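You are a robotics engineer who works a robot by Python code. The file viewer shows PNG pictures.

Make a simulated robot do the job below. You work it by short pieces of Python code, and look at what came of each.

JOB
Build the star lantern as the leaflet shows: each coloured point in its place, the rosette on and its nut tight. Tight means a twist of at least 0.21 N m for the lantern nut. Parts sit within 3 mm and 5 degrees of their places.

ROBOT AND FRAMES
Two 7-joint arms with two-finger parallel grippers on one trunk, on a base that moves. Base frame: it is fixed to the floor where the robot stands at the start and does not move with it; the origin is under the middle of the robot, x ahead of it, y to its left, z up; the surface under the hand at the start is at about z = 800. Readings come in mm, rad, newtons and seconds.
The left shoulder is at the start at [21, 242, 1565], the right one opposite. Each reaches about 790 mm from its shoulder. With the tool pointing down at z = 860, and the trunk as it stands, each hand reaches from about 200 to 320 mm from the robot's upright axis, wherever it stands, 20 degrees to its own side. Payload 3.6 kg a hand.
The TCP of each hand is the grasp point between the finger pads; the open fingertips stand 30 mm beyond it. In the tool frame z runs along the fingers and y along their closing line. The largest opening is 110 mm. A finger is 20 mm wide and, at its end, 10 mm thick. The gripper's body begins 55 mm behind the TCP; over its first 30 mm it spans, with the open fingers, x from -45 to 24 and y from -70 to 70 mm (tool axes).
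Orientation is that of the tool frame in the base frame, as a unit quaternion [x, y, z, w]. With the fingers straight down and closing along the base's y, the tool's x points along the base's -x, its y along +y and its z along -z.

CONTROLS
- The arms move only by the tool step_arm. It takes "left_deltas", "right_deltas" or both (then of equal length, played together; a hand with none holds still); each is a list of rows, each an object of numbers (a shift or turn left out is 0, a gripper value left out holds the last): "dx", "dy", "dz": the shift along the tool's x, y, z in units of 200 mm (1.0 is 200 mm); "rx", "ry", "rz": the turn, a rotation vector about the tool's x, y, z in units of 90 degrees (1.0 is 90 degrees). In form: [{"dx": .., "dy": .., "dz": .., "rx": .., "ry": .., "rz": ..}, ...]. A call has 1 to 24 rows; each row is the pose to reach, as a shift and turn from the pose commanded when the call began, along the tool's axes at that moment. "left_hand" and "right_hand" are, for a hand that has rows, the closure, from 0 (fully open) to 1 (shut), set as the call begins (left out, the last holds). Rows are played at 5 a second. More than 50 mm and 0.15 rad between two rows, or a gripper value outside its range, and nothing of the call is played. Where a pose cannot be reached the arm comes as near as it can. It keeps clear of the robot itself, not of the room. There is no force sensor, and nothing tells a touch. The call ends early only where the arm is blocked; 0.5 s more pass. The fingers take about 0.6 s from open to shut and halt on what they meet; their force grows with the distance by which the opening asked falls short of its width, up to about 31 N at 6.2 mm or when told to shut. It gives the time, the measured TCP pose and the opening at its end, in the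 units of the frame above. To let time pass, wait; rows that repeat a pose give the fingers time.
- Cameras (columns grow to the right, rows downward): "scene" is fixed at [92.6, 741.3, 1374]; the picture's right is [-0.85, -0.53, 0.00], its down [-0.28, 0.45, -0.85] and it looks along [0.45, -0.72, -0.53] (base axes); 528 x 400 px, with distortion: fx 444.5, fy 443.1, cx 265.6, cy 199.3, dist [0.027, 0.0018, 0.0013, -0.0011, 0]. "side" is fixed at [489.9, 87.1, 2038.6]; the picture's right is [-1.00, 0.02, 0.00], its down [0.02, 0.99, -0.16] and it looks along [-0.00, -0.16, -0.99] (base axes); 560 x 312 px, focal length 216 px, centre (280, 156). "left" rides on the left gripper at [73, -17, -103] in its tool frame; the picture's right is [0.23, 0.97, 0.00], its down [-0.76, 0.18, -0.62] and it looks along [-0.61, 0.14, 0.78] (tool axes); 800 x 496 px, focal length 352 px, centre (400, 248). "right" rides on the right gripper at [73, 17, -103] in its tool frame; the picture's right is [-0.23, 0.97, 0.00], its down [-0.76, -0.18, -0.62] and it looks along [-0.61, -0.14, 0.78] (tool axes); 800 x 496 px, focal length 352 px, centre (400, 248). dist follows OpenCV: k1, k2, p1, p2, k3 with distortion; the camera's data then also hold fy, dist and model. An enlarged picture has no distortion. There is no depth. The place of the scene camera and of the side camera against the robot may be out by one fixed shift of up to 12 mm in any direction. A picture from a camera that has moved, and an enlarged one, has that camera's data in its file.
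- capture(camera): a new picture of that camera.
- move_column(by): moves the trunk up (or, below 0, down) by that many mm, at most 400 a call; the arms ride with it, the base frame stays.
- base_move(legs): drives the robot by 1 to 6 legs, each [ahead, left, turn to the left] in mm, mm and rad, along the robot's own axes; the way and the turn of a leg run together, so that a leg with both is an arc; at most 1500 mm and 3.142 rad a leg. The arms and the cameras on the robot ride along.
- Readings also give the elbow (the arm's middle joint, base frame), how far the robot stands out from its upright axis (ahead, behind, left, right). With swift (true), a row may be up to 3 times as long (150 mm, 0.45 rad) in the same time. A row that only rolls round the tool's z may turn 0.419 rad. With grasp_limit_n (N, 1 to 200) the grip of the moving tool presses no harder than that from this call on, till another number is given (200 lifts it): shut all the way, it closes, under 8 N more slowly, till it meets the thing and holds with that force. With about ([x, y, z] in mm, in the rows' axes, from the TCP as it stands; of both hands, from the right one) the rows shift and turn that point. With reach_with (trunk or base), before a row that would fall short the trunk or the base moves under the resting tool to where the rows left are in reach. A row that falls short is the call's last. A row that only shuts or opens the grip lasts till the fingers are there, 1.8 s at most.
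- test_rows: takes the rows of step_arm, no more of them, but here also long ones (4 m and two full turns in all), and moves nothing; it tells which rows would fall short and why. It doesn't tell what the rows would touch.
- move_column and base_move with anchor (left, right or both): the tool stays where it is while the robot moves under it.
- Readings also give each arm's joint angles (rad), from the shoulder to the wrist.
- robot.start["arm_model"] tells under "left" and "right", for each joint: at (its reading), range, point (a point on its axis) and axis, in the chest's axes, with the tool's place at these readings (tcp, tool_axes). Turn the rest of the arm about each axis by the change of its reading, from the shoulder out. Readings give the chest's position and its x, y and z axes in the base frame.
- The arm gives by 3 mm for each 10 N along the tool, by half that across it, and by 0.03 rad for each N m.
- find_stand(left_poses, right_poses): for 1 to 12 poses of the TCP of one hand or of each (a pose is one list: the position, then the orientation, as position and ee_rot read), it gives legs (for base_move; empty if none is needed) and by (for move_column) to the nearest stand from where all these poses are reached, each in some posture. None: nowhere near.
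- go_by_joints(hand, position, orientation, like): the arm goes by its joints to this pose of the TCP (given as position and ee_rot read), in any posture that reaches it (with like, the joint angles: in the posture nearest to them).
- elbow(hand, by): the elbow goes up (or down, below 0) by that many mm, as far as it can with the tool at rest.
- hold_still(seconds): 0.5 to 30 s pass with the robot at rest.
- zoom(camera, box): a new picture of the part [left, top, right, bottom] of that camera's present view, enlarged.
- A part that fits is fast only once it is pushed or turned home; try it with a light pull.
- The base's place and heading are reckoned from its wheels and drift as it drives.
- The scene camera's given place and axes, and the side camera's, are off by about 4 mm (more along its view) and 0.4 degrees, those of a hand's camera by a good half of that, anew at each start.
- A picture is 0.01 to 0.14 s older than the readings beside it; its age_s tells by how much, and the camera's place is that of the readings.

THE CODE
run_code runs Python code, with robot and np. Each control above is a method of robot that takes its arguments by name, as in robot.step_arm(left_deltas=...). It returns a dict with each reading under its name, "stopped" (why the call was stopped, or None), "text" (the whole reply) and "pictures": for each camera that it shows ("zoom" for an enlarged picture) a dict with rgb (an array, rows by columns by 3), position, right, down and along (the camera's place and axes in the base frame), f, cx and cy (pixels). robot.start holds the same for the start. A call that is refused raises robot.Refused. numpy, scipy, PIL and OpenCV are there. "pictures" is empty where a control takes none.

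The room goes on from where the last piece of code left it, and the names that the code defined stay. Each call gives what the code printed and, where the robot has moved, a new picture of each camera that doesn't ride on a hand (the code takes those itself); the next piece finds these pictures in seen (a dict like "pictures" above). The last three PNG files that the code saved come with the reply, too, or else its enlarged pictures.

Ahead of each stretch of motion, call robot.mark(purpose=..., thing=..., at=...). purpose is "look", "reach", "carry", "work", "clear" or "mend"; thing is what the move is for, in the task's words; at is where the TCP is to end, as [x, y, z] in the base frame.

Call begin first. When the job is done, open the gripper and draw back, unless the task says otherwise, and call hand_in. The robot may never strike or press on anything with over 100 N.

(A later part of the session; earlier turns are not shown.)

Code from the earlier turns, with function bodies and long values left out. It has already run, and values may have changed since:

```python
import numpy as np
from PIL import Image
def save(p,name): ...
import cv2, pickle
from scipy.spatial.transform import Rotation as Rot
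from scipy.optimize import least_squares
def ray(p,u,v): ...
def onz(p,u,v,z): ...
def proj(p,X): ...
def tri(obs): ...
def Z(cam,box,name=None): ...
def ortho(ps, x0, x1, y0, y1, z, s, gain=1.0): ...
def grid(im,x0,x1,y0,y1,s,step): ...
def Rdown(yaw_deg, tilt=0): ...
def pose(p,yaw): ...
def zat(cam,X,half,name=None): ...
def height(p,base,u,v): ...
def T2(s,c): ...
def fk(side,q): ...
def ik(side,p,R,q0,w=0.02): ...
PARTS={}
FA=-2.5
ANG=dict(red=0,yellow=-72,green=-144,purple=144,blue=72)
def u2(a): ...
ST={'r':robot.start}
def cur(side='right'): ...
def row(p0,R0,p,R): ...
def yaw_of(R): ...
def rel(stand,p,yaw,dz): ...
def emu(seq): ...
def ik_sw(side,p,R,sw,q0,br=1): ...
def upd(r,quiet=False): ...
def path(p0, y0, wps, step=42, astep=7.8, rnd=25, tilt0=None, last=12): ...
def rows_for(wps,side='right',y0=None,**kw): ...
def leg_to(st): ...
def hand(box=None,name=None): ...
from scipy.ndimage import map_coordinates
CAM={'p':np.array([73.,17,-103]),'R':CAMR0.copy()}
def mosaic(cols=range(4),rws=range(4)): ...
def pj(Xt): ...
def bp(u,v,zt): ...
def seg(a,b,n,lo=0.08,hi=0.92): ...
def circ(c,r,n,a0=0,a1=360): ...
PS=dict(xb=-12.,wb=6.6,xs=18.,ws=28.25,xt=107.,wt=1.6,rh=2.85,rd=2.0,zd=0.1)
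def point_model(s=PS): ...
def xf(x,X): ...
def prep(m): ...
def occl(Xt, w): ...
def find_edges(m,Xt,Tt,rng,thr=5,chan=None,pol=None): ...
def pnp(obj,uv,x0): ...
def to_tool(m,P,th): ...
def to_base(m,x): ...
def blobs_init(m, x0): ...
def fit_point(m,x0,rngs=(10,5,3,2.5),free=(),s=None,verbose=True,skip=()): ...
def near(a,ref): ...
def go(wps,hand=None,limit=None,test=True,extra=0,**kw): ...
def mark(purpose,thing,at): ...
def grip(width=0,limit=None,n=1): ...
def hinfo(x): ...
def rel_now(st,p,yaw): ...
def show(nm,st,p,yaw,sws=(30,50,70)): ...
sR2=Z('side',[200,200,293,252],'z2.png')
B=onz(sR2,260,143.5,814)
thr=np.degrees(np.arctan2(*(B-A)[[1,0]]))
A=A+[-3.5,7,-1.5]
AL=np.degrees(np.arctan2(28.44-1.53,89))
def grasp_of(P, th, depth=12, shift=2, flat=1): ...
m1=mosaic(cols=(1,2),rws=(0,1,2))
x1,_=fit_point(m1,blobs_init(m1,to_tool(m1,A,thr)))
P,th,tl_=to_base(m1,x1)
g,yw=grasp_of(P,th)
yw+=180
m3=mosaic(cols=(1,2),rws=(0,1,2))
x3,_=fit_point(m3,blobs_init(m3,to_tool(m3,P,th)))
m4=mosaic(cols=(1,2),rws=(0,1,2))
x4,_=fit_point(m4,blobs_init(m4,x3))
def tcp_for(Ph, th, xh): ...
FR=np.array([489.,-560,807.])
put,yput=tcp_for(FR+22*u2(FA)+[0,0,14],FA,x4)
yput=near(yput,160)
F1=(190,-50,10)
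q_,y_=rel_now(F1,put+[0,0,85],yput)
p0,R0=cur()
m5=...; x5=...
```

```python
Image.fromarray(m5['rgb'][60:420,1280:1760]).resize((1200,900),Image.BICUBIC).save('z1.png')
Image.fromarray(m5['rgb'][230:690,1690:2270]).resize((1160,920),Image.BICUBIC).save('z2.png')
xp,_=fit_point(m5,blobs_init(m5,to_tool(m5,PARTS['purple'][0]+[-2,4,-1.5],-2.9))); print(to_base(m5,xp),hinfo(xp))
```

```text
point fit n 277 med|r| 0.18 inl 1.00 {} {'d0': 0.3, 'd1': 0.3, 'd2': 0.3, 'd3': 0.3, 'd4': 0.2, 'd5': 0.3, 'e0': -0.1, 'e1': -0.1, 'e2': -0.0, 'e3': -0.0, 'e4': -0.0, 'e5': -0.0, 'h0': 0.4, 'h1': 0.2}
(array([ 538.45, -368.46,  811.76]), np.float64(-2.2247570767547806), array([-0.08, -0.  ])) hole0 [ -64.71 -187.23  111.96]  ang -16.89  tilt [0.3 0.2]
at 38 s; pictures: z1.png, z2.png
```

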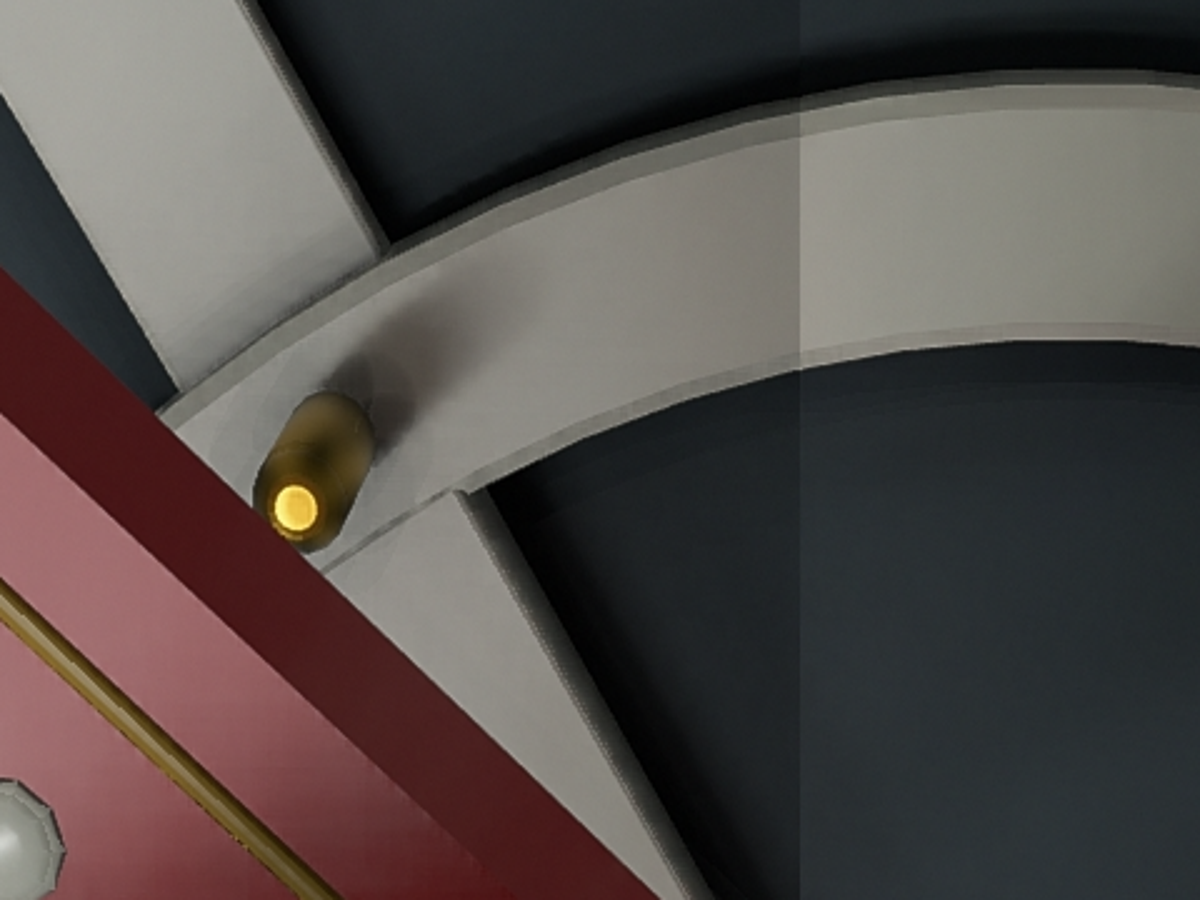

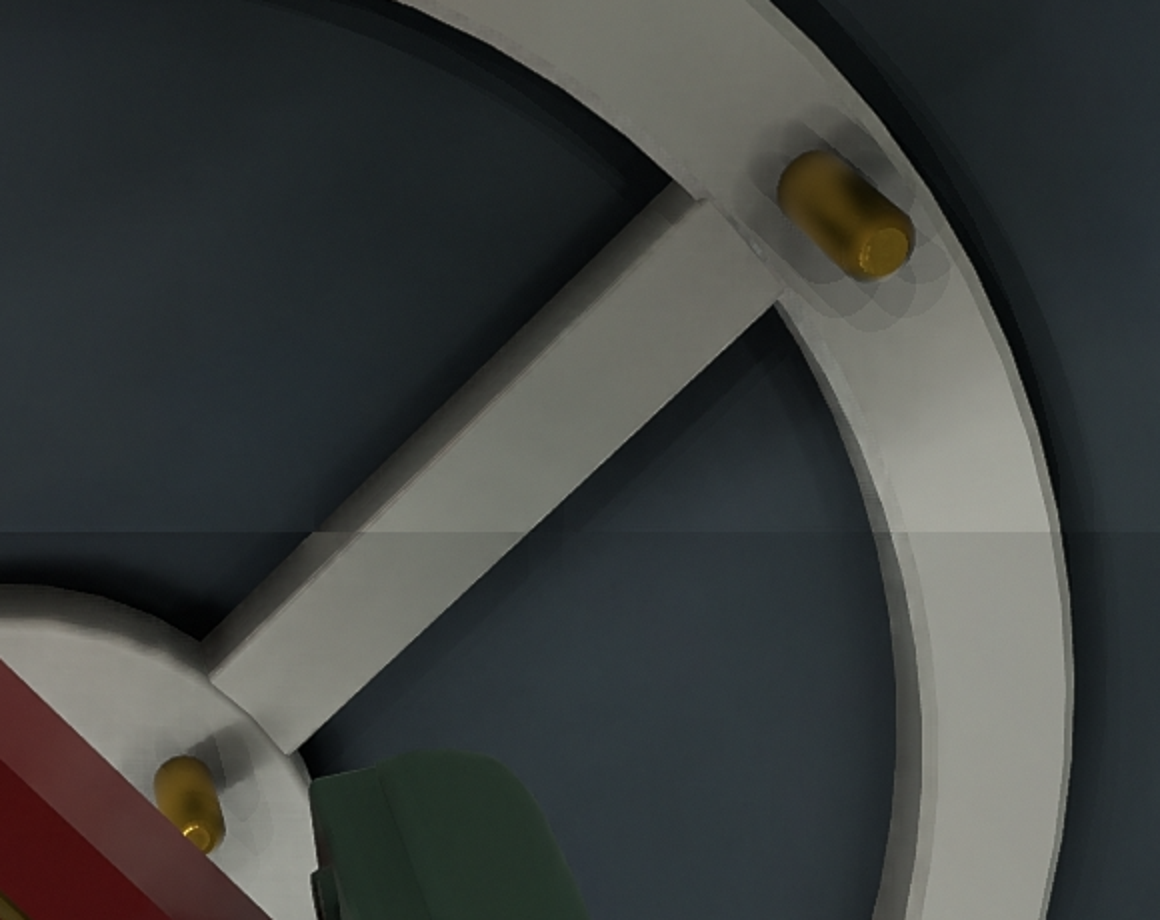

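```python
FS=dict(Ro=90.,Ri=78.,c=1.0,H=8.,sw=5.,sz=0.3,rp=2.5,ho=17.,hi=10.,rt=1.4,Rpo=84.,Rpi=22.,tw=6.,tz=2.)
def frame_model(s,cam,sel=None):
    # cam: camera position in the frame's coordinates (fixed while fitting); returns X,T,label,kind,inside direction
    X=[];Tn=[];L=[];IN=[]
    def add(x,t,l,inn): X.append(x);Tn.append(t);L.extend([l]*len(x));IN.append(inn)
    a=np.radians(np.arange(0,360,2.)+1); am=(np.degrees(a)+36)%72-36; u=np.c_[np.cos(a),np.sin(a),0*a]; t=np.c_[-np.sin(a),np.cos(a),0*a]
    for nm,R,sg,Rn in (('Ro',s['Ro'],1,90),('Ri',s['Ri'],-1,78)):
        k=(np.abs(am)>7); v=cam-u*Rn; sl=sg*(v*u).sum(1)/v[:,2]   # >0: side face visible
        top=k&(sl<-0.02)&(sl>-0.9); bot=k&(sl>0.06)
        add(u[top]*R+[0,0,-s['c']],t[top],nm+'t',-sg*u[top]); add(u[bot]*R+[0,0,-s['H']],t[bot],nm+'b',-sg*u[bot])
    for i in range(5):
        e=u2(72*i); n=u2(72*i+90)
        for sg in (1,-1):
            sl=sg*(cam@n-sg*5)/cam[2]
            if -0.02<sl<0.06: continue
            x,t_=seg(e*36+sg*n*s['sw'],e*73+sg*n*s['sw'],16,0,1); add(x+[0,0,-s['sz'] if sl<0 else -s['H']],t_,'sp'+('t' if sl<0 else 'b'),np.tile(-sg*n,(16,1)))
        for nm,R,Rn,h,hn in (('o',s['Rpo'],84,s['ho'],17),('i',s['Rpi'],22,s['hi'],10)):
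            c=e*R; v=cam-e*Rn; an=np.degrees(np.arctan2(v[1],v[0])); w=u2(an+90); m_=int(hn*0.9)
            for sg in (1,-1):
                x,t_=seg(c+sg*w*s['rp']+[0,0,0.5],c+sg*w*s['rp']+[0,0,hn-4],m_,0,1); add(x,t_,'P%s%d'%(nm,i),np.tile(-sg*w,(m_,1)))
            x,t_=circ(c,s['rp'],10,an-70,an+70); add(x,t_,'B%s%d'%(nm,i),c-x)
            if np.hypot(v[0],v[1])/(v[2]-hn)>0.55:
                x,t_=circ(c+[0,0,h],s['rt'],4,an+150,an+210); add(x,t_,'T%s%d'%(nm,i),c+[0,0,h]-x)
    return np.vstack(X),np.vstack(Tn),np.array(L),np.vstack(IN)
def part_hull(xp,grow=2.0,zb=-14):
    s=PS; V=np.array([(s['xb']-grow,-s['wb']-grow),(s['xs'],-s['ws']-grow),(s['xt']+grow,-s['wt']-grow),(s['xt']+grow,s['wt']+grow),(s['xs'],s['ws']+grow),(s['xb']-grow,s['wb']+grow)])
    W=np.r_[np.c_[V,np.zeros(6)],np.c_[V,np.full(6,zb)]]; return cv2.convexHull(pj(xf(xp,W)).astype(np.float32))
def in_hull(hl,U): return np.array([cv2.pointPolygonTest(hl,(float(a),float(b)),False)>=0 for a,b in U])
def compose(xa,xb): return np.r_[xf(xa,xb[:3]),(Rot.from_rotvec(xa[3:])*Rot.from_rotvec(xb[3:])).as_rotvec()]
def invert(x): R=Rot.from_rotvec(x[3:]).inv(); return np.r_[-R.apply(x[:3]),R.as_rotvec()]
def seat(k,dz=0): return np.r_[22*u2(ANG[k])+[0,0,14+dz],0,0,np.radians(ANG[k])]
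PLACED=[]
def frame_obs(m,x,s,rng,held=None,placed=None):
    placed=PLACED if placed is None else placed
    R=Rot.from_rotvec(x[3:6]); cam=R.inv().apply(CAM['p']-x[:3])
    X,Tn,L,IN=frame_model(s,cam); Xt=xf(x,X); Tt=R.apply(Tn); U=pj(Xt)
    t=pj(Xt+0.01*Tt)-U; N=np.c_[-t[:,1],t[:,0]]; pol=np.sign(((pj(Xt+0.01*R.apply(IN))-U)*N).sum(1))
    peg=np.array([l[0] in 'PBT' for l in L]); Q=np.zeros_like(U);N=np.zeros_like(U);ok=np.zeros(len(U),bool)
    Q[peg],N[peg],ok[peg]=find_edges(m,Xt[peg],Tt[peg],rng,thr=3,chan=[0.6,0.3,-0.9],pol=pol[peg])
    Q[~peg],N[~peg],ok[~peg]=find_edges(m,Xt[~peg],Tt[~peg],rng,thr=4,chan=[.58,.58,.58],pol=pol[~peg])
    ok&=~occl(Xt,m['w'])&(((Xt-CAM['p'])@CAM['R'][2])>20)
    if held is not None: ok&=~in_hull(held if held.ndim>1 else part_hull(held),U)
    for k in placed: ok&=~in_hull(part_hull(compose(x,seat(k))),U)
    return cam,Q,N,ok,L,peg
def fit_frame(m,x0,held=None,rngs=(20,10,5,3,2.5),free=(),s=None,verbose=True,use=None,tiltprior=None,placed=None):
    s=dict(s or FS); x=np.array(x0,float)
    for rng in rngs:
        cam,Q,N,ok,L,peg=frame_obs(m,x,s,rng,held,placed)
        if use: ok&=np.array([l[0] in use for l in L])
        fr=free if rng<=5 else (); s0=np.array([s[k] for k in fr]); X=frame_model(s,cam)[0]; n0=Rot.from_rotvec(x0[3:]).apply([0,0,1])
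        def f(v):
            s2=dict(s);s2.update(zip(fr,v[6:])); tp=(Rot.from_rotvec(v[3:6]).apply([0,0,1])-n0)[:2]*(tiltprior or (3000 if rng>5 else 0))
            return np.r_[((pj(xf(v,frame_model(s2,cam)[0] if fr else X))-Q)*N).sum(1)[ok],(v[6:]-s0)*0.7,tp]
        so=least_squares(f,np.r_[x,s0],loss='soft_l1' if rng>5 else 'cauchy',f_scale=max(0.6,rng/5),x_scale=np.r_[1,1,1,.02,.02,.02,[1]*len(fr)]); x=so.x[:6]; s.update(zip(fr,so.x[6:]))
    res=so.fun[:ok.sum()]; m['dbg']=(Q[ok],res)
    if verbose: print('frame fit n',ok.sum(),'med|r| %.2f'%np.median(np.abs(res)),'inl %.2f'%(np.abs(res)<1).mean(),{k:round(float(s[k]),2) for k in free},{str(l):(int((L[ok]==l).sum()),round(float(np.median(np.abs(res[L[ok]==l]))),1)) for l in np.unique(L[ok])})
    return x,s
def dbg(m,name,crop=None):
    im=m['rgb'].copy()
    for (u,v),r_ in zip(*m['dbg']): cv2.circle(im,(int(round(u)),int(round(v))),2,(0,255,0) if abs(r_)<1 else (255,0,255),-1)
    c=crop or (800,0,2400,1300); Image.fromarray(im[c[1]:c[3],c[0]:c[2]]).save(name)
xf0=to_tool(m5,FR,FA)
v=least_squares(lambda v:(pj(xf(to_tool(m5,v[:3],v[3]),np.array([84*u2(0),84*u2(-72),22*u2(-72),84*u2(72)+[0,0,17],84*u2(144)+[0,0,17]])))-np.array([(1412,233),(2099,326),(1781,620),(1201,849),(1626,1133)])).ravel(),np.r_[FR,FA]); print(v.x,v.fun)
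xf5,s=fit_frame(m5,to_tool(m5,v.x[:3],v.x[3]),held=x5,rngs=(8,5,4,3,2.5),free=('Ro','Ri','c','H','sw','sz','rp','ho','Rpi')); print(to_base(m5,xf5)); dbg(m5,'z1.png')
```

```text
[ 497.51 -558.38  808.98   -2.97] [ 0.44  0.85 -0.65 -2.36  0.68  2.83 -0.   -1.89 -0.55  0.83]
frame fit n 268 med|r| 0.12 inl 1.00 {'Ro': 90.0, 'Ri': 77.93, 'c': 1.15, 'H': 8.01, 'sw': 4.9, 'sz': 0.59, 'rp': 2.36, 'ho': 17.79, 'Rpi': 21.98} {'Bi4': (6, 0.1), 'Bo0': (10, 0.1), 'Bo4': (10, 0.0), 'Pi4': (9, 0.1), 'Po0': (20, 0.2), 'Po2': (11, 0.1), 'Po4': (30, 0.1), 'Rib': (24, 0.2), 'Rit': (28, 0.1), 'Rob': (19, 0.2), 'Rot': (57, 0.1), 'To2': (4, 0.0), 'spb': (24, 0.2), 'spt': (16, 0.1)}
(array([ 497.25, -558.25,  807.89]), np.float64(-2.8181969215068388), array([-0.1 ,  0.05]))
at 38 s; pictures: z1.png
```

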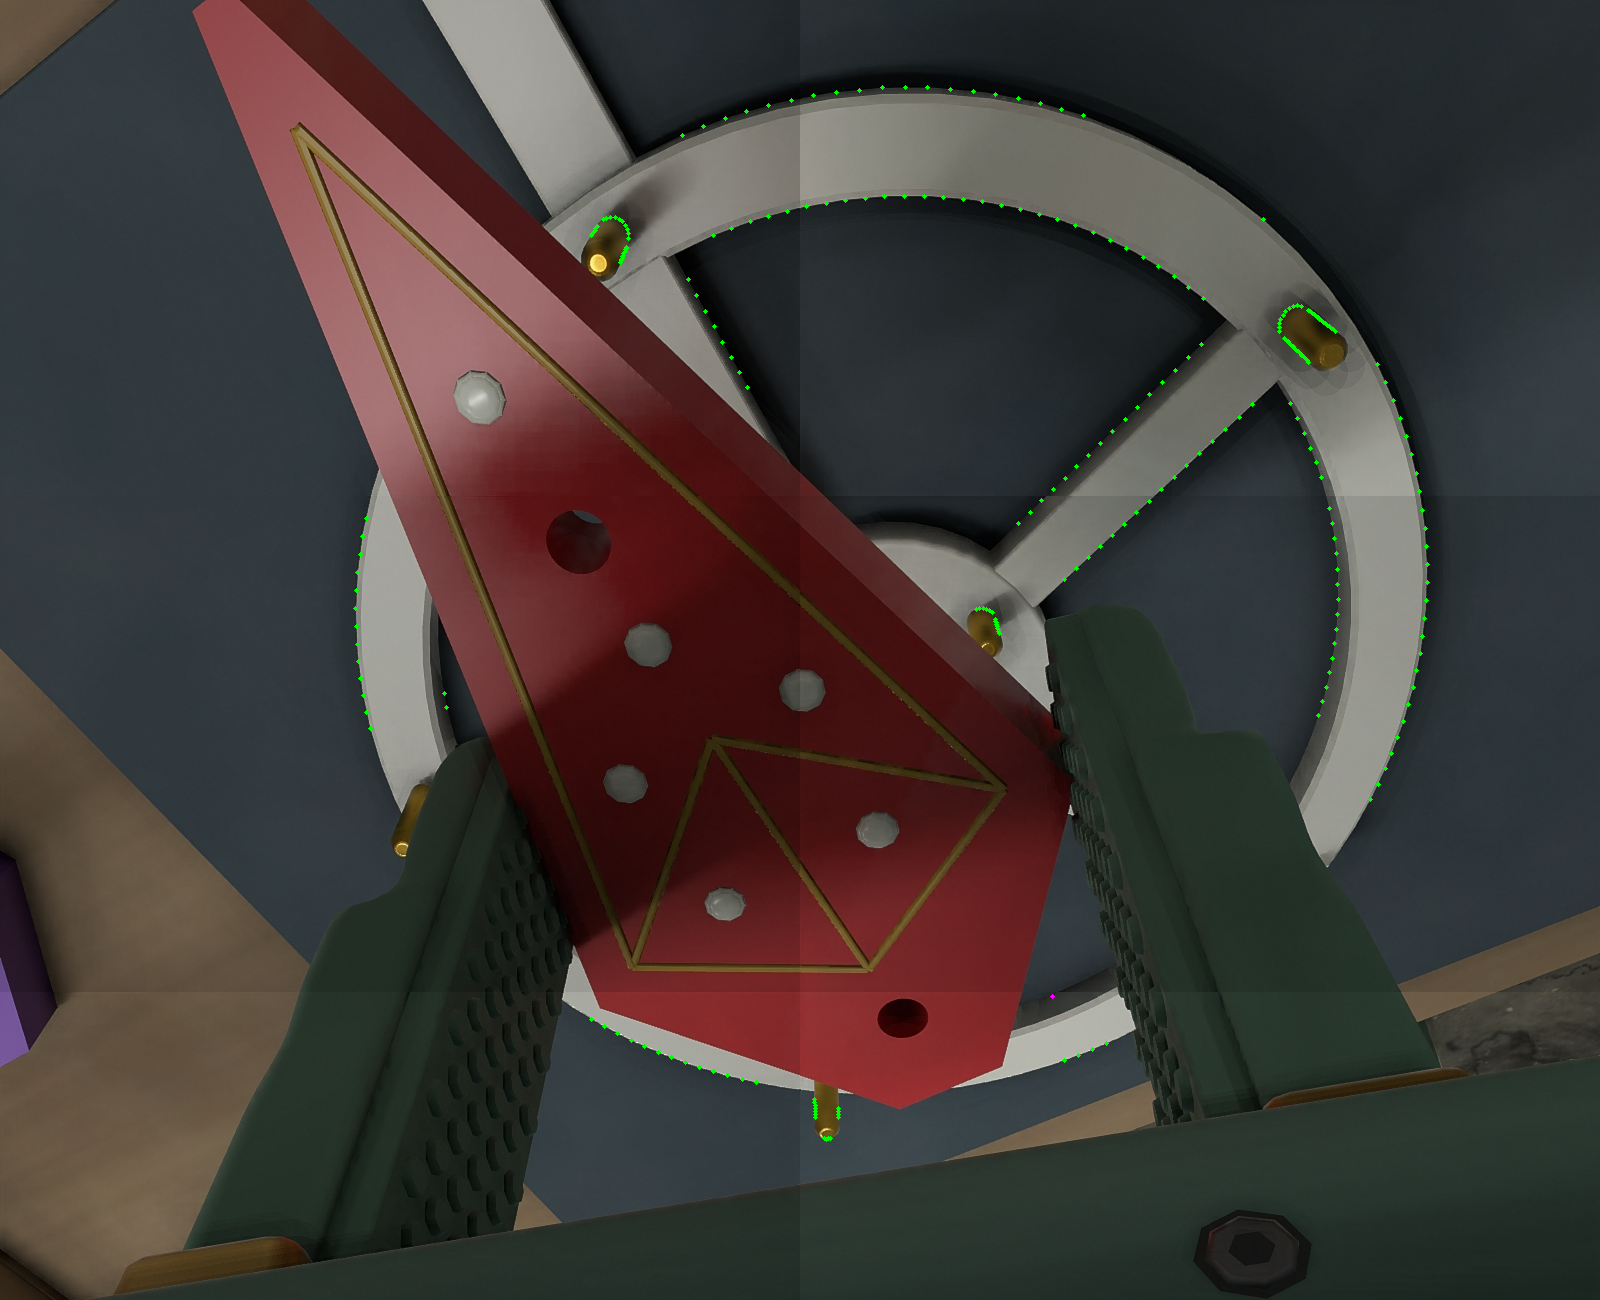

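```python
FS.update(Ro=90.,Ri=77.95,c=1.15,H=8.,sw=4.9,sz=0.59,rp=2.37,ho=17.8)
def drow(x): return dict(dx=float(x[0]/200),dy=float(x[1]/200),dz=float(x[2]/200),rx=float(x[3]/(np.pi/2)),ry=float(x[4]/(np.pi/2)),rz=float(x[5]/(np.pi/2)))
def delta_for(xfr,xh,k,dz): return compose(compose(xfr,seat(k,dz)),invert(xh))
def err(xfr,xh,k):
    e=compose(invert(compose(xfr,seat(k))),xh); o=xf(e,np.array([[0,0,-14],[62,0,-14.]]))-np.array([[0,0,-14],[62,0,-14.]])
    print('inner hole off',o[0],' outer hole off',o[1],' rot(deg)',np.degrees(e[3:])); return o
def play(ds,hand=None,limit=None):
    a=dict(right_deltas=[drow(d) for d in ds])
    t=robot.test_rows(**a)['text']
    if 'every row' not in t: print('NOT MOVED',t); return
    if hand is not None: a['right_hand']=float(np.clip(1-hand/110,0,1))
    if limit: a['grasp_limit_n']=limit
    return upd(robot.step_arm(**a))
def measure(k,xh,FRb,cols=range(4),rws=range(3),name='z1.png'):
    m=mosaic(cols,rws); xh,_=fit_point(m,xh,rngs=(8,4,2.5),verbose=False,skip=('d5','d4'))
    xfr,_=fit_frame(m,to_tool(m,*FRb),held=xh,verbose=False); Q,res=m['dbg']
    print('held',hinfo(xh)); print('frame',to_base(m,xfr),'n',len(res),'med %.2f inl %.2f'%(np.median(np.abs(res)),(np.abs(res)<1).mean())); o=err(xfr,xh,k)
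    if name:
        im=m['rgb'].copy()
        for (u,v),r_ in zip(Q,res): cv2.circle(im,(int(round(u)),int(round(v))),4,(0,255,0) if abs(r_)<1 else (255,0,255),-1)
        Image.fromarray(im[:1488]).resize((1600,744)).save(name)
    return m,xh,xfr
x5,_=fit_point(m5,x4,skip=('d5','d4')); xf5,_=fit_frame(m5,xf5,held=x5,rngs=(3,2.5),verbose=False); err(xf5,x5,'red')
FRb=to_base(m5,xf5)[:2]
d=delta_for(xf5,x5,'red',22); print(d[:3],np.degrees(d[3:]))
mark('carry','red point',tcp_for(FRb[0]+22*u2(FRb[1])+[0,0,14],FRb[1],x5)[0])
def approach(d):
    out=[]
    for fl,fz in ((.45,.2),(.85,.5),(1,.78),(1,.94),(1,1)):
        e=d*fl; e[2]=d[2]*fz; out.append(e)
    return out
play(approach(d))
m6,x6,xf6=measure('red',x5,FRb)
```

```text
point fit n 223 med|r| 0.22 inl 0.88 {} {'d0': -0.0, 'd1': -0.6, 'd2': -1.1, 'd3': -0.9, 'e0': 0.2, 'e1': -0.0, 'e3': -0.0, 'e4': 0.2, 'e5': -0.0, 'h0': -0.0, 'h1': -0.4}
inner hole off [-9.07 -3.01 84.97]  outer hole off [-9.07 -2.54 84.69]  rot(deg) [-0.01  0.26  0.43]
[ 7.48 -5.35 62.86] [0.09 0.25 0.43]
t 39.7 R [ 547.8 -564.1  863. ] yaw 160.55 z-axis [ 0.64 -0.34] w 53.4 q [ 0.86  1.73 -1.5   1.78  1.78 -0.95 -2.3 ] elb [333.3, -584.2, 1248.1]
held hole0 [-27.8    5.07  17.65]  ang -16.74  tilt [0.59 0.19]
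frame (array([ 498.92, -558.68,  808.7 ]), np.float64(-2.737868334701787), array([-0.  ,  0.03])) n 206 med 0.21 inl 1.00
inner hole off [-0.76 -0.04 22.31]  outer hole off [-0.76 -0.01 22.46]  rot(deg) [ 0.07 -0.14  0.03]
at 40 s; pictures: scene, side, z1.png
```

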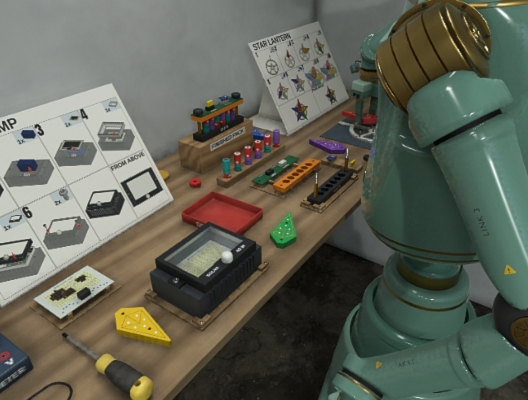

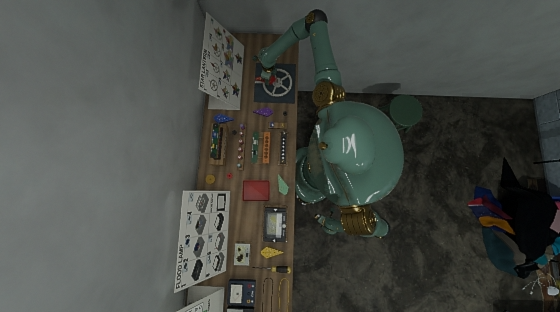

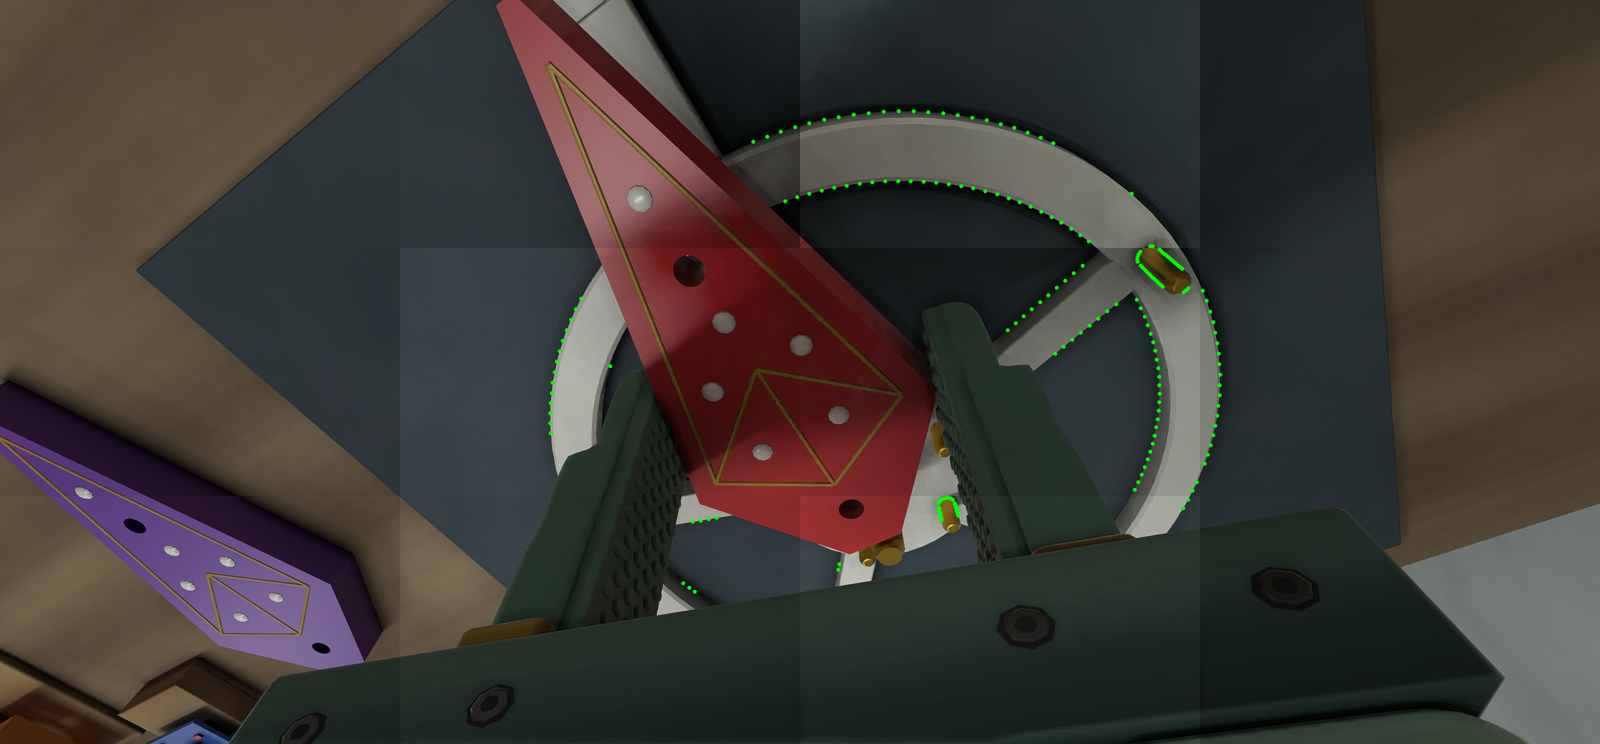

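```python
def descend(xfr,xh,k,zs): return [delta_for(xfr,xh,k,z) for z in zs]
FRb=to_base(m6,xf6)[:2]
play(descend(xf6,x6,'red',[20,18,15.5,12.5]))
m7,x7,xf7=measure('red',x6,FRb)
```

```text
t 40.9 R [ 548.1 -564.6  852.5] yaw 160.66 z-axis [ 0.39 -0.42] w 53.4 q [ 0.85  1.71 -1.51  1.75  1.77 -0.93 -2.3 ] elb [339.0, -585.1, 1243.8]
held hole0 [-27.79   5.07  17.66]  ang -16.73  tilt [0.51 0.12]
frame (array([ 498.07, -558.73,  808.02]), np.float64(-2.861163328122951), array([0.01, 0.02])) n 229 med 0.21 inl 1.00
inner hole off [ 0.3  -0.51 12.6 ]  outer hole off [ 0.3  -0.24 12.56]  rot(deg) [-0.11  0.04  0.25]
at 41 s; pictures: scene, side, z1.png
```

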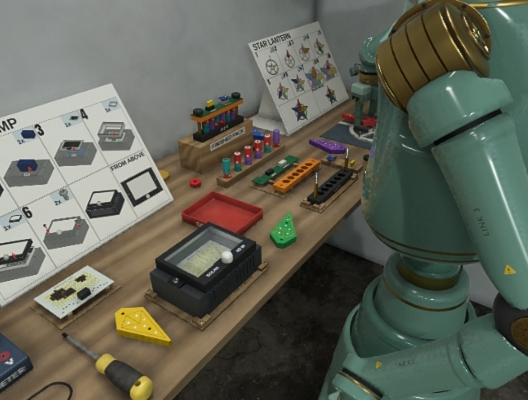

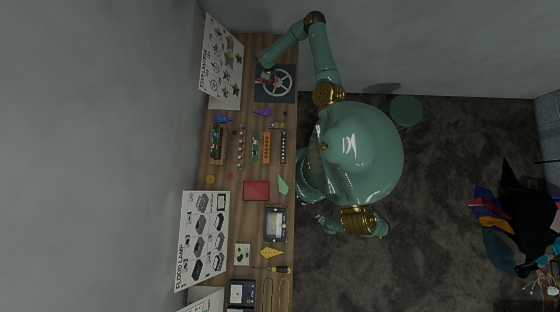

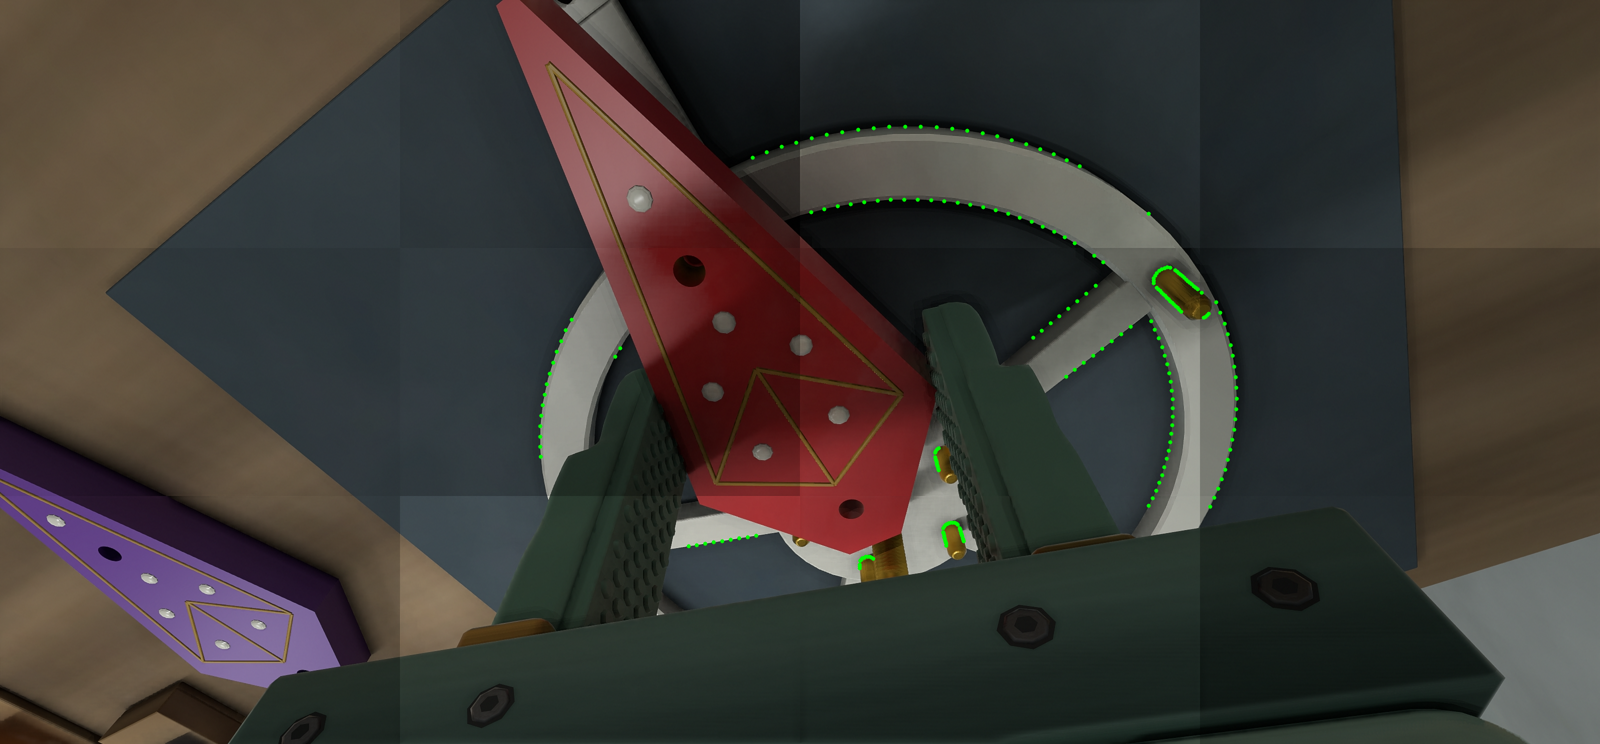

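```python
FRb=to_base(m7,xf7)[:2]
def damp(ds,f):
    out=[]
    for d in ds:
        e=d*f; e[2]=d[2]; out.append(e)
    return out
play(damp(descend(xf7,x7,'red',[10.5,8,5,2,-0.3]),0.7))
m8,x8,xf8=measure('red',x7,FRb)
```

```text
t 42.1 R [ 548.2 -564.   839.3] yaw 160.55 z-axis [ 0.39 -0.42] w 53.4 q [ 0.84  1.68 -1.52  1.73  1.75 -0.9  -2.31] elb [348.1, -584.3, 1237.9]
held hole0 [-27.77   5.09  17.63]  ang -16.74  tilt [0.52 0.13]
frame (array([ 498.55, -558.6 ,  807.48]), np.float64(-2.8596438009954133), array([-0.11,  0.02])) n 197 med 0.20 inl 1.00
inner hole off [-0.1  -0.01 -0.07]  outer hole off [-0.1   0.14 -0.24]  rot(deg) [-0.1   0.16  0.14]
at 42 s; pictures: scene, side, z1.png
```

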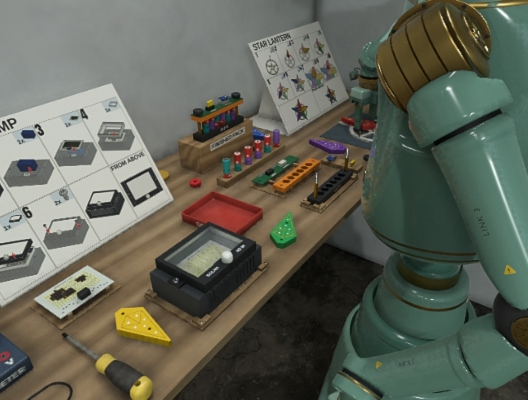

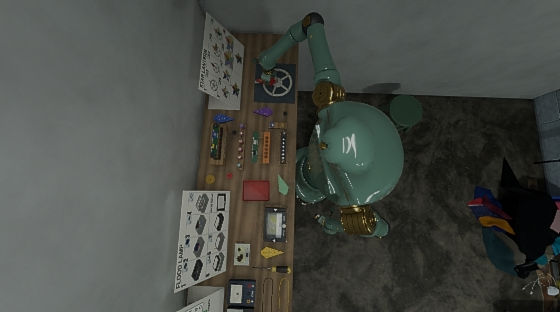

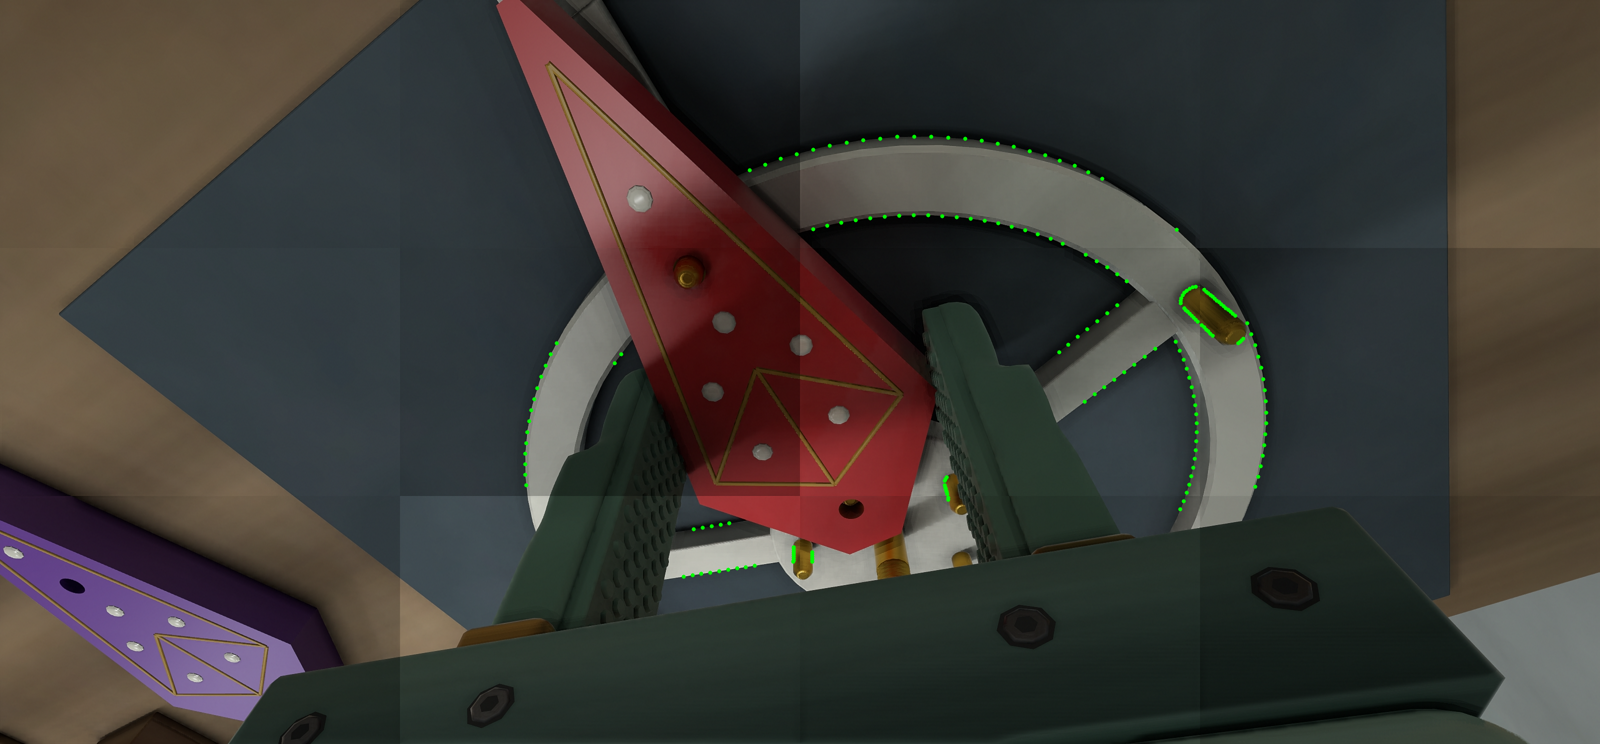

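```python
PLACED.append('red')
p0,R0=cur(); y0=yaw_of(R0)
Y_=(225,260,12)
OFF=np.array([-1,6,-1.5])
gY,yY=grasp_of(PARTS['yellow'][0]+OFF,PARTS['yellow'][1]); yY=near(yY,160)
q_,y_=rel_now(Y_,gY+[0,0,90],yY); print(q_,y_)
show('yh',Y_,gY+[0,0,90],yY,sws=(50,75))
mark('clear','red point',p0+[0,0,70])
grip(68)
mark('reach','yellow point',gY)
r=go([(p0+[0,0,80],y0),([620,-330,945],y0),([610,-60,945],y_),(q_,y_)],y0=160,rnd=30,step=48)
if r:
    r=upd(robot.base_move(legs=[leg_to(Y_)])); print(r['robot x, y, heading'])
    m1=mosaic(cols=(0,1,2,3),rws=(0,1,2)); x1,_=fit_point(m1,blobs_init(m1,to_tool(m1,PARTS['yellow'][0]+OFF,PARTS['yellow'][1]))); P,th,tl_=to_base(m1,x1); print(P,th,tl_)
    Image.fromarray(m1['rgb'][:1488]).resize((1600,744)).save('z1.png')
```

```text
[529.52 107.14 920.5 ] 160.06905988043735
yh 162 sw 50 [ 0.96 -0.11 -1.23  1.57  1.74 -2.43 -0.26] err0.00 elb [ 515. -173. 1037.]
yh 162 sw 75 [ 1.25 -0.05 -1.53  1.57  1.8  -2.   -0.36] err0.00 elb [ 563. -181. 1105.]
t 42.6 R [ 548.  -564.1  839.3] yaw 160.55 z-axis [ 0.39 -0.42] w 68.1 q [ 0.84  1.68 -1.52  1.73  1.75 -0.9  -2.31] elb [344.6, -582.4, 1236.5]
19 rows
t 46.9 R [533.1 109.  924. ] yaw 159.96 z-axis [-0.21  0.15] w 68.1 q [ 1.26 -0.05 -1.53  1.56  1.81 -1.98 -0.37] elb [562.0, -179.6, 1107.4]
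t 49.3 R [556.8 429.  923.2] yaw 161.94 z-axis [-0.3   0.28] w 68.1 q [ 1.26 -0.05 -1.53  1.56  1.81 -1.98 -0.37] elb [597.4, 139.8, 1110.1]
[221.3, 264.9, 0.21]
point fit n 278 med|r| 0.11 inl 1.00 {} {'d0': 0.2, 'd1': 0.2, 'd2': 0.1, 'd3': 0.2, 'd4': 0.2, 'd5': 0.2, 'e0': -0.0, 'e1': 0.1, 'e2': -0.0, 'e3': 0.1, 'e4': -0.2, 'e5': -0.1, 'h0': 0.0, 'h1': 0.1}
[576.03 423.9  811.81] 179.92707802484784 [0.05 0.22]
at 49 s; pictures: scene, side, z1.png
```

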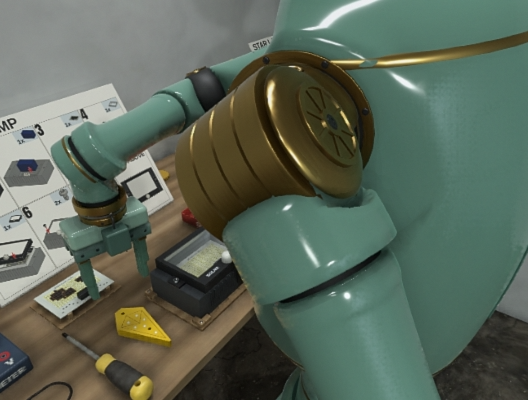

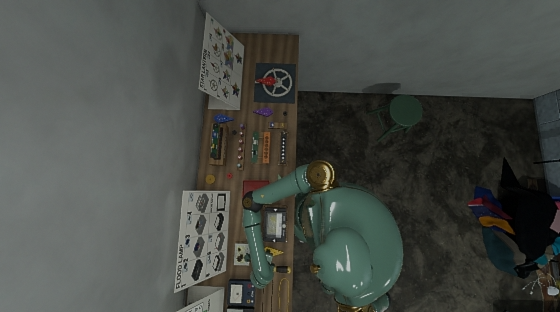

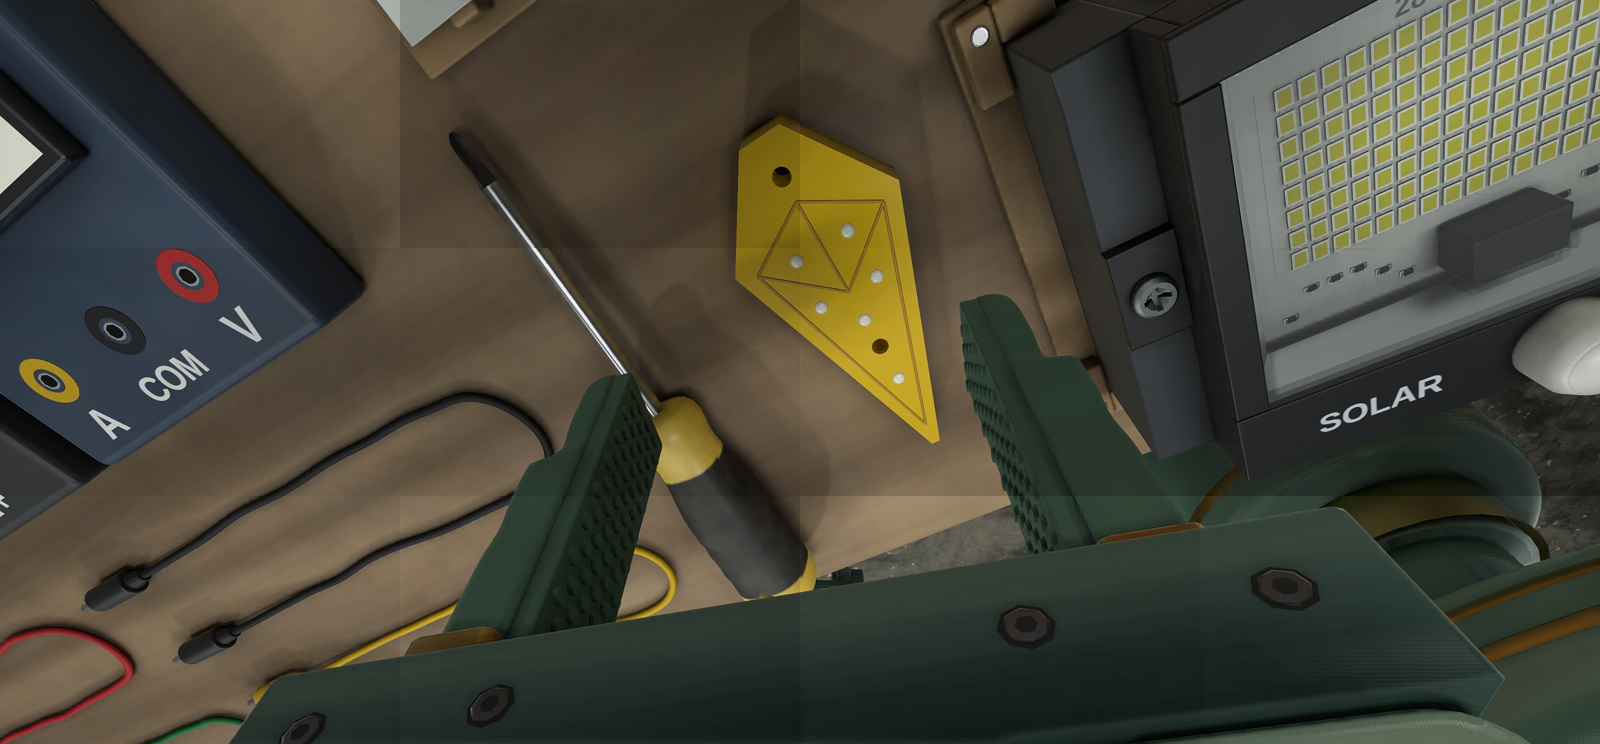

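```python
def ideal(optA,depth=12,shift=2,flat=1):
    g,yw=grasp_of(np.zeros(3),0,depth,shift,flat); R=Rdown(yw+(180 if optA else 0)); return invert(np.r_[g,R.as_rotvec()])
xi=ideal(False); d=compose(x1,invert(xi)); print(d[:3],np.degrees(d[3:]))
clr=[]
for u,v,dz in [(965,100,10),(1045,290,10),(1075,352,10),(1050,70,-22),(1105,260,-22)]:
    P_=xf(invert(d),bp(2*u,2*v,x1[2]+dz)); print(P_)
cornr=xf(invert(x1),xf(d,np.array([[10,44,30],[-10,44,30],[-10,49,5]])));print('finger corners in part frame',cornr)
print('fixture edge in part frame',[xf(invert(x1),bp(2*u,2*v,x1[2]+10)) for u,v in [(965,100),(1045,290),(1075,352)]])
```

```text
[-6.88  4.87 93.41] [-0.41  0.39 -1.16]
[31.91 49.25 28.42]
[-30.34  69.08  28.14]
[-55.98  78.46  28.04]
[40.11 64.4  -3.42]
[-9.9  77.66 -3.66]
finger corners in part frame [[ 30.96  42.06 -12.  ]
 [ 50.1   36.27 -12.  ]
 [ 51.55  41.05  13.  ]]
fixture edge in part frame [array([ 11.51,  53.43, -10.42]), array([ 76.83,  54.38, -10.14]), array([104.09,  55.94, -10.04])]
at 49 s; pictures: none, as the robot has not moved
```

```python
def pick(k,m,xp,optA,depth=12,shift=2,flat=1):
    xi=ideal(optA,depth,shift,flat); d=compose(xp,invert(xi))
    mark('reach',k+' point',m['tcp']+m['R'].apply(d[:3]))
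    if not play(approach(d)): return
    m2=mosaic(cols=(1,2),rws=(0,1,2)); x2,_=fit_point(m2,blobs_init(m2,xi),verbose=False); print('before',hinfo(x2),' ideal',hinfo(xi))
    if np.abs(x2[:3]-xi[:3]).max()>3: print('off, not closing'); return m2,x2
    grip(0,200,n=1)
    m3=mosaic(cols=(1,2),rws=(0,1,2)); x3,_=fit_point(m3,blobs_init(m3,xi),skip=('d5','d4')); print('held',hinfo(x3))
    Image.fromarray(m3['rgb'][:1488,800:2400]).resize((1000,930)).save('z1.png')
    return m3,x3
m3,x3=pick('yellow',m1,x1,False)
```

```text
t 50.8 R [550.  425.5 830.8] yaw 163.09 z-axis [-0.05 -0.34] w 68.1 q [ 1.08 -0.07 -1.59  1.4   1.55 -1.81 -0.56] elb [568.7, 139.7, 1059.2]
before hole0 [26.83 -5.82 18.01]  ang 163.16  tilt [-0.07  0.22]  ideal hole0 [27.46 -5.22 18.  ]  ang 163.18  tilt [-0.  0.]
t 51.7 R [549.8 425.2 830.7] yaw 163.09 z-axis [-0.03 -0.23] w 53.3 q [ 1.08 -0.07 -1.6   1.41  1.54 -1.81 -0.56] elb [567.3, 141.4, 1058.5]
point fit n 195 med|r| 0.16 inl 0.96 {} {'d0': 0.3, 'd1': 0.4, 'd2': 0.4, 'd3': 0.3, 'e0': 0.1, 'e1': 0.0, 'e3': 0.1, 'e4': 0.0, 'e5': -0.1, 'h0': -0.3, 'h1': -0.1}
held hole0 [27.18 -5.54 17.32]  ang 163.45  tilt [-0.47 -0.7 ]
at 52 s; pictures: scene, side, z1.png
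```

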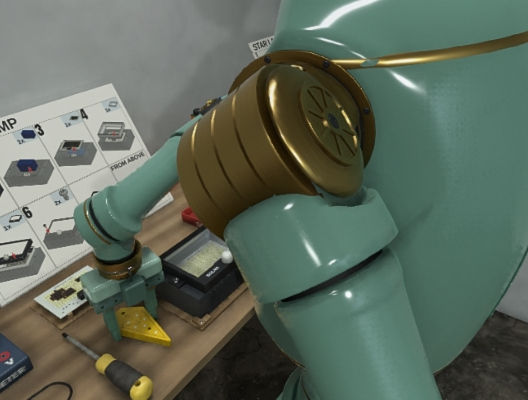

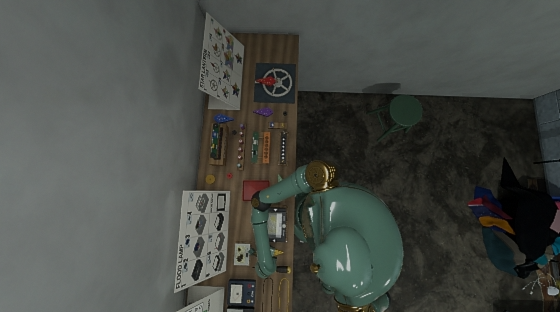

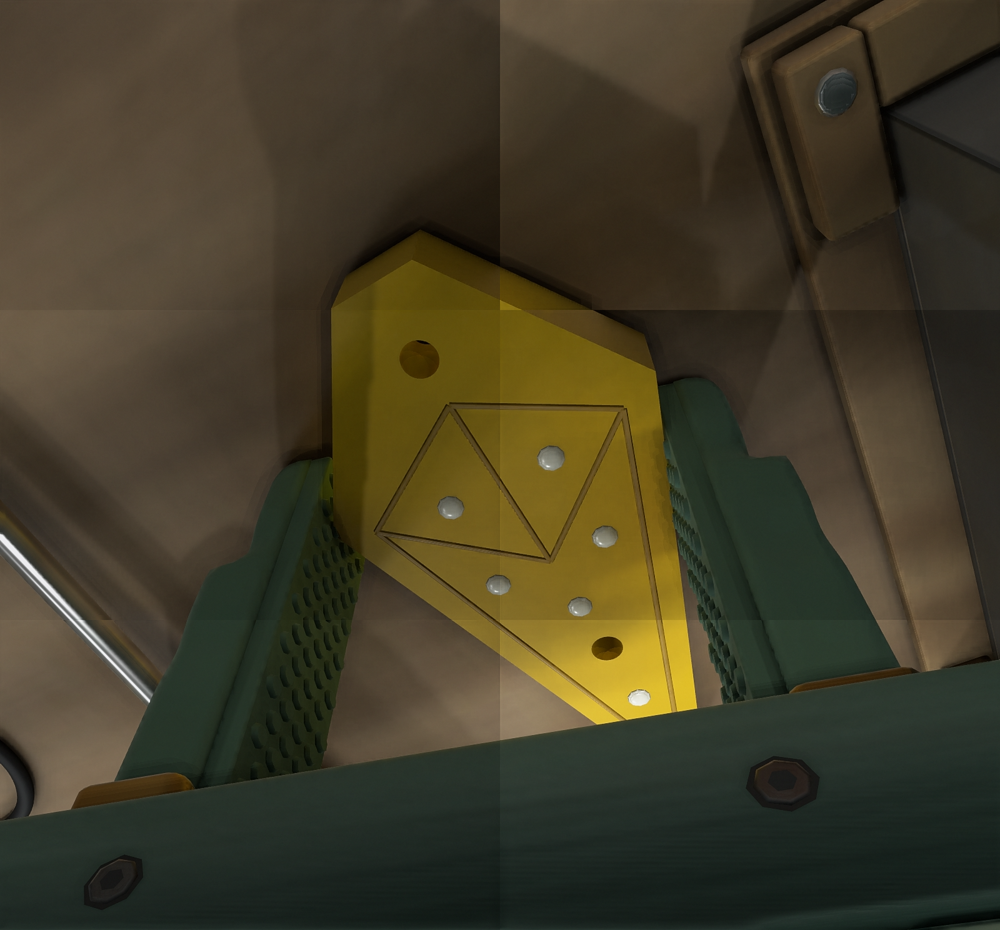

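```python
def coarse_frame(m,FRb,held=None,rng=20):
    I=cv2.GaussianBlur(m['rgb'].min(2).astype(np.float32),(0,0),3); I=np.sqrt(I)
    x0=to_tool(m,*FRb); a=np.arange(0,360,4.)
    on=[84*u2(t) for t in a]+[r*u2(72*i) for i in range(5) for r in range(36,76,4)]
    off=[r*u2(t) for t in a[::2] for r in (75,93.5)]+[r*u2(72*i)+sg*8.5*u2(72*i+90) for i in range(5) for r in range(36,76,8) for sg in (1,-1)]
    X=np.array(on+off); wgt=np.r_[np.ones(len(on)),-np.ones(len(off))]
    Xt=xf(x0,X); U=pj(Xt); ok=~occl(Xt,m['w'])&(U[:,1]>60)&(U[:,1]<1400)
    if held is not None: ok&=~in_hull(part_hull(held,5),U)
    for k in PLACED: ok&=~in_hull(part_hull(compose(x0,seat(k)),4),U)
    X=X[ok];wgt=wgt[ok]; wgt=np.where(wgt>0,1/(wgt>0).sum(),-1/(wgt<0).sum())
    g=np.stack(np.meshgrid(np.arange(-rng,rng+.1,1),np.arange(-rng,rng+.1,1),[0]),-1).reshape(-1,3); best=(-1e9,)
    for t in np.arange(-4,4.1,.5):
        xa=compose(x0,np.r_[0,0,0,0,0,np.radians(t)]); U=pj((xf(xa,X)[None]+g[:,None]).reshape(-1,3))
        sc=map_coordinates(I,[U[:,1],U[:,0]],order=1).reshape(len(g),-1)@wgt; i=sc.argmax()
        if sc[i]>best[0]: best=(sc[i],xa+np.r_[g[i],0,0,0])
    return to_base(m,best[1])[:2]
def put_pose(k,xh,ref):
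    th=FRb[1]+ANG[k]; p,y=tcp_for(FRb[0]+22*u2(th)+[0,0,14],th,xh); return p,near(y,ref)
F2=(215,0,12)
put,yput=put_pose('yellow',x3,268); q_,y_=rel_now(F2,put+[0,0,85],yput); print(put,yput,q_,y_)
mark('carry','yellow point',put)
p0,R0=cur()
r=go([(p0+[0,0,105],163),([630,170,940],195),([625,-140,940],235),(q_,y_)],y0=163,rnd=35,step=48)
if r and r['right_gripper_width']>50:
    r=upd(robot.base_move(legs=[leg_to(F2)])); print(r['robot x, y, heading'])
    m5=mosaic(rws=range(3)); x5,_=fit_point(m5,blobs_init(m5,x3),skip=('d5','d4')); print(hinfo(x5))
    FRb=coarse_frame(m5,FRb,x5); print(FRb)
    xf5,_=fit_frame(m5,to_tool(m5,*FRb),held=x5); print(to_base(m5,xf5)); err(xf5,x5,'yellow'); dbg(m5,'z1.png',(600,0,2600,1400))
```

```text
[ 508.68 -607.27  839.35] 268.5919278817439 [ 515.22 -342.61  924.35] 268.6240415794912
NOT MOVED: right hand would fall short: row 17, 18, 19, 20, 21 (row 17: joint 6, 7 at its end (1 is at the shoulder); short by 35.0 mm and 0.087 rad; another posture of the arm reaches the last pose; with reach_with the robot looks for a place from which the rows are in reach)
at 52 s; pictures: scene, side
```

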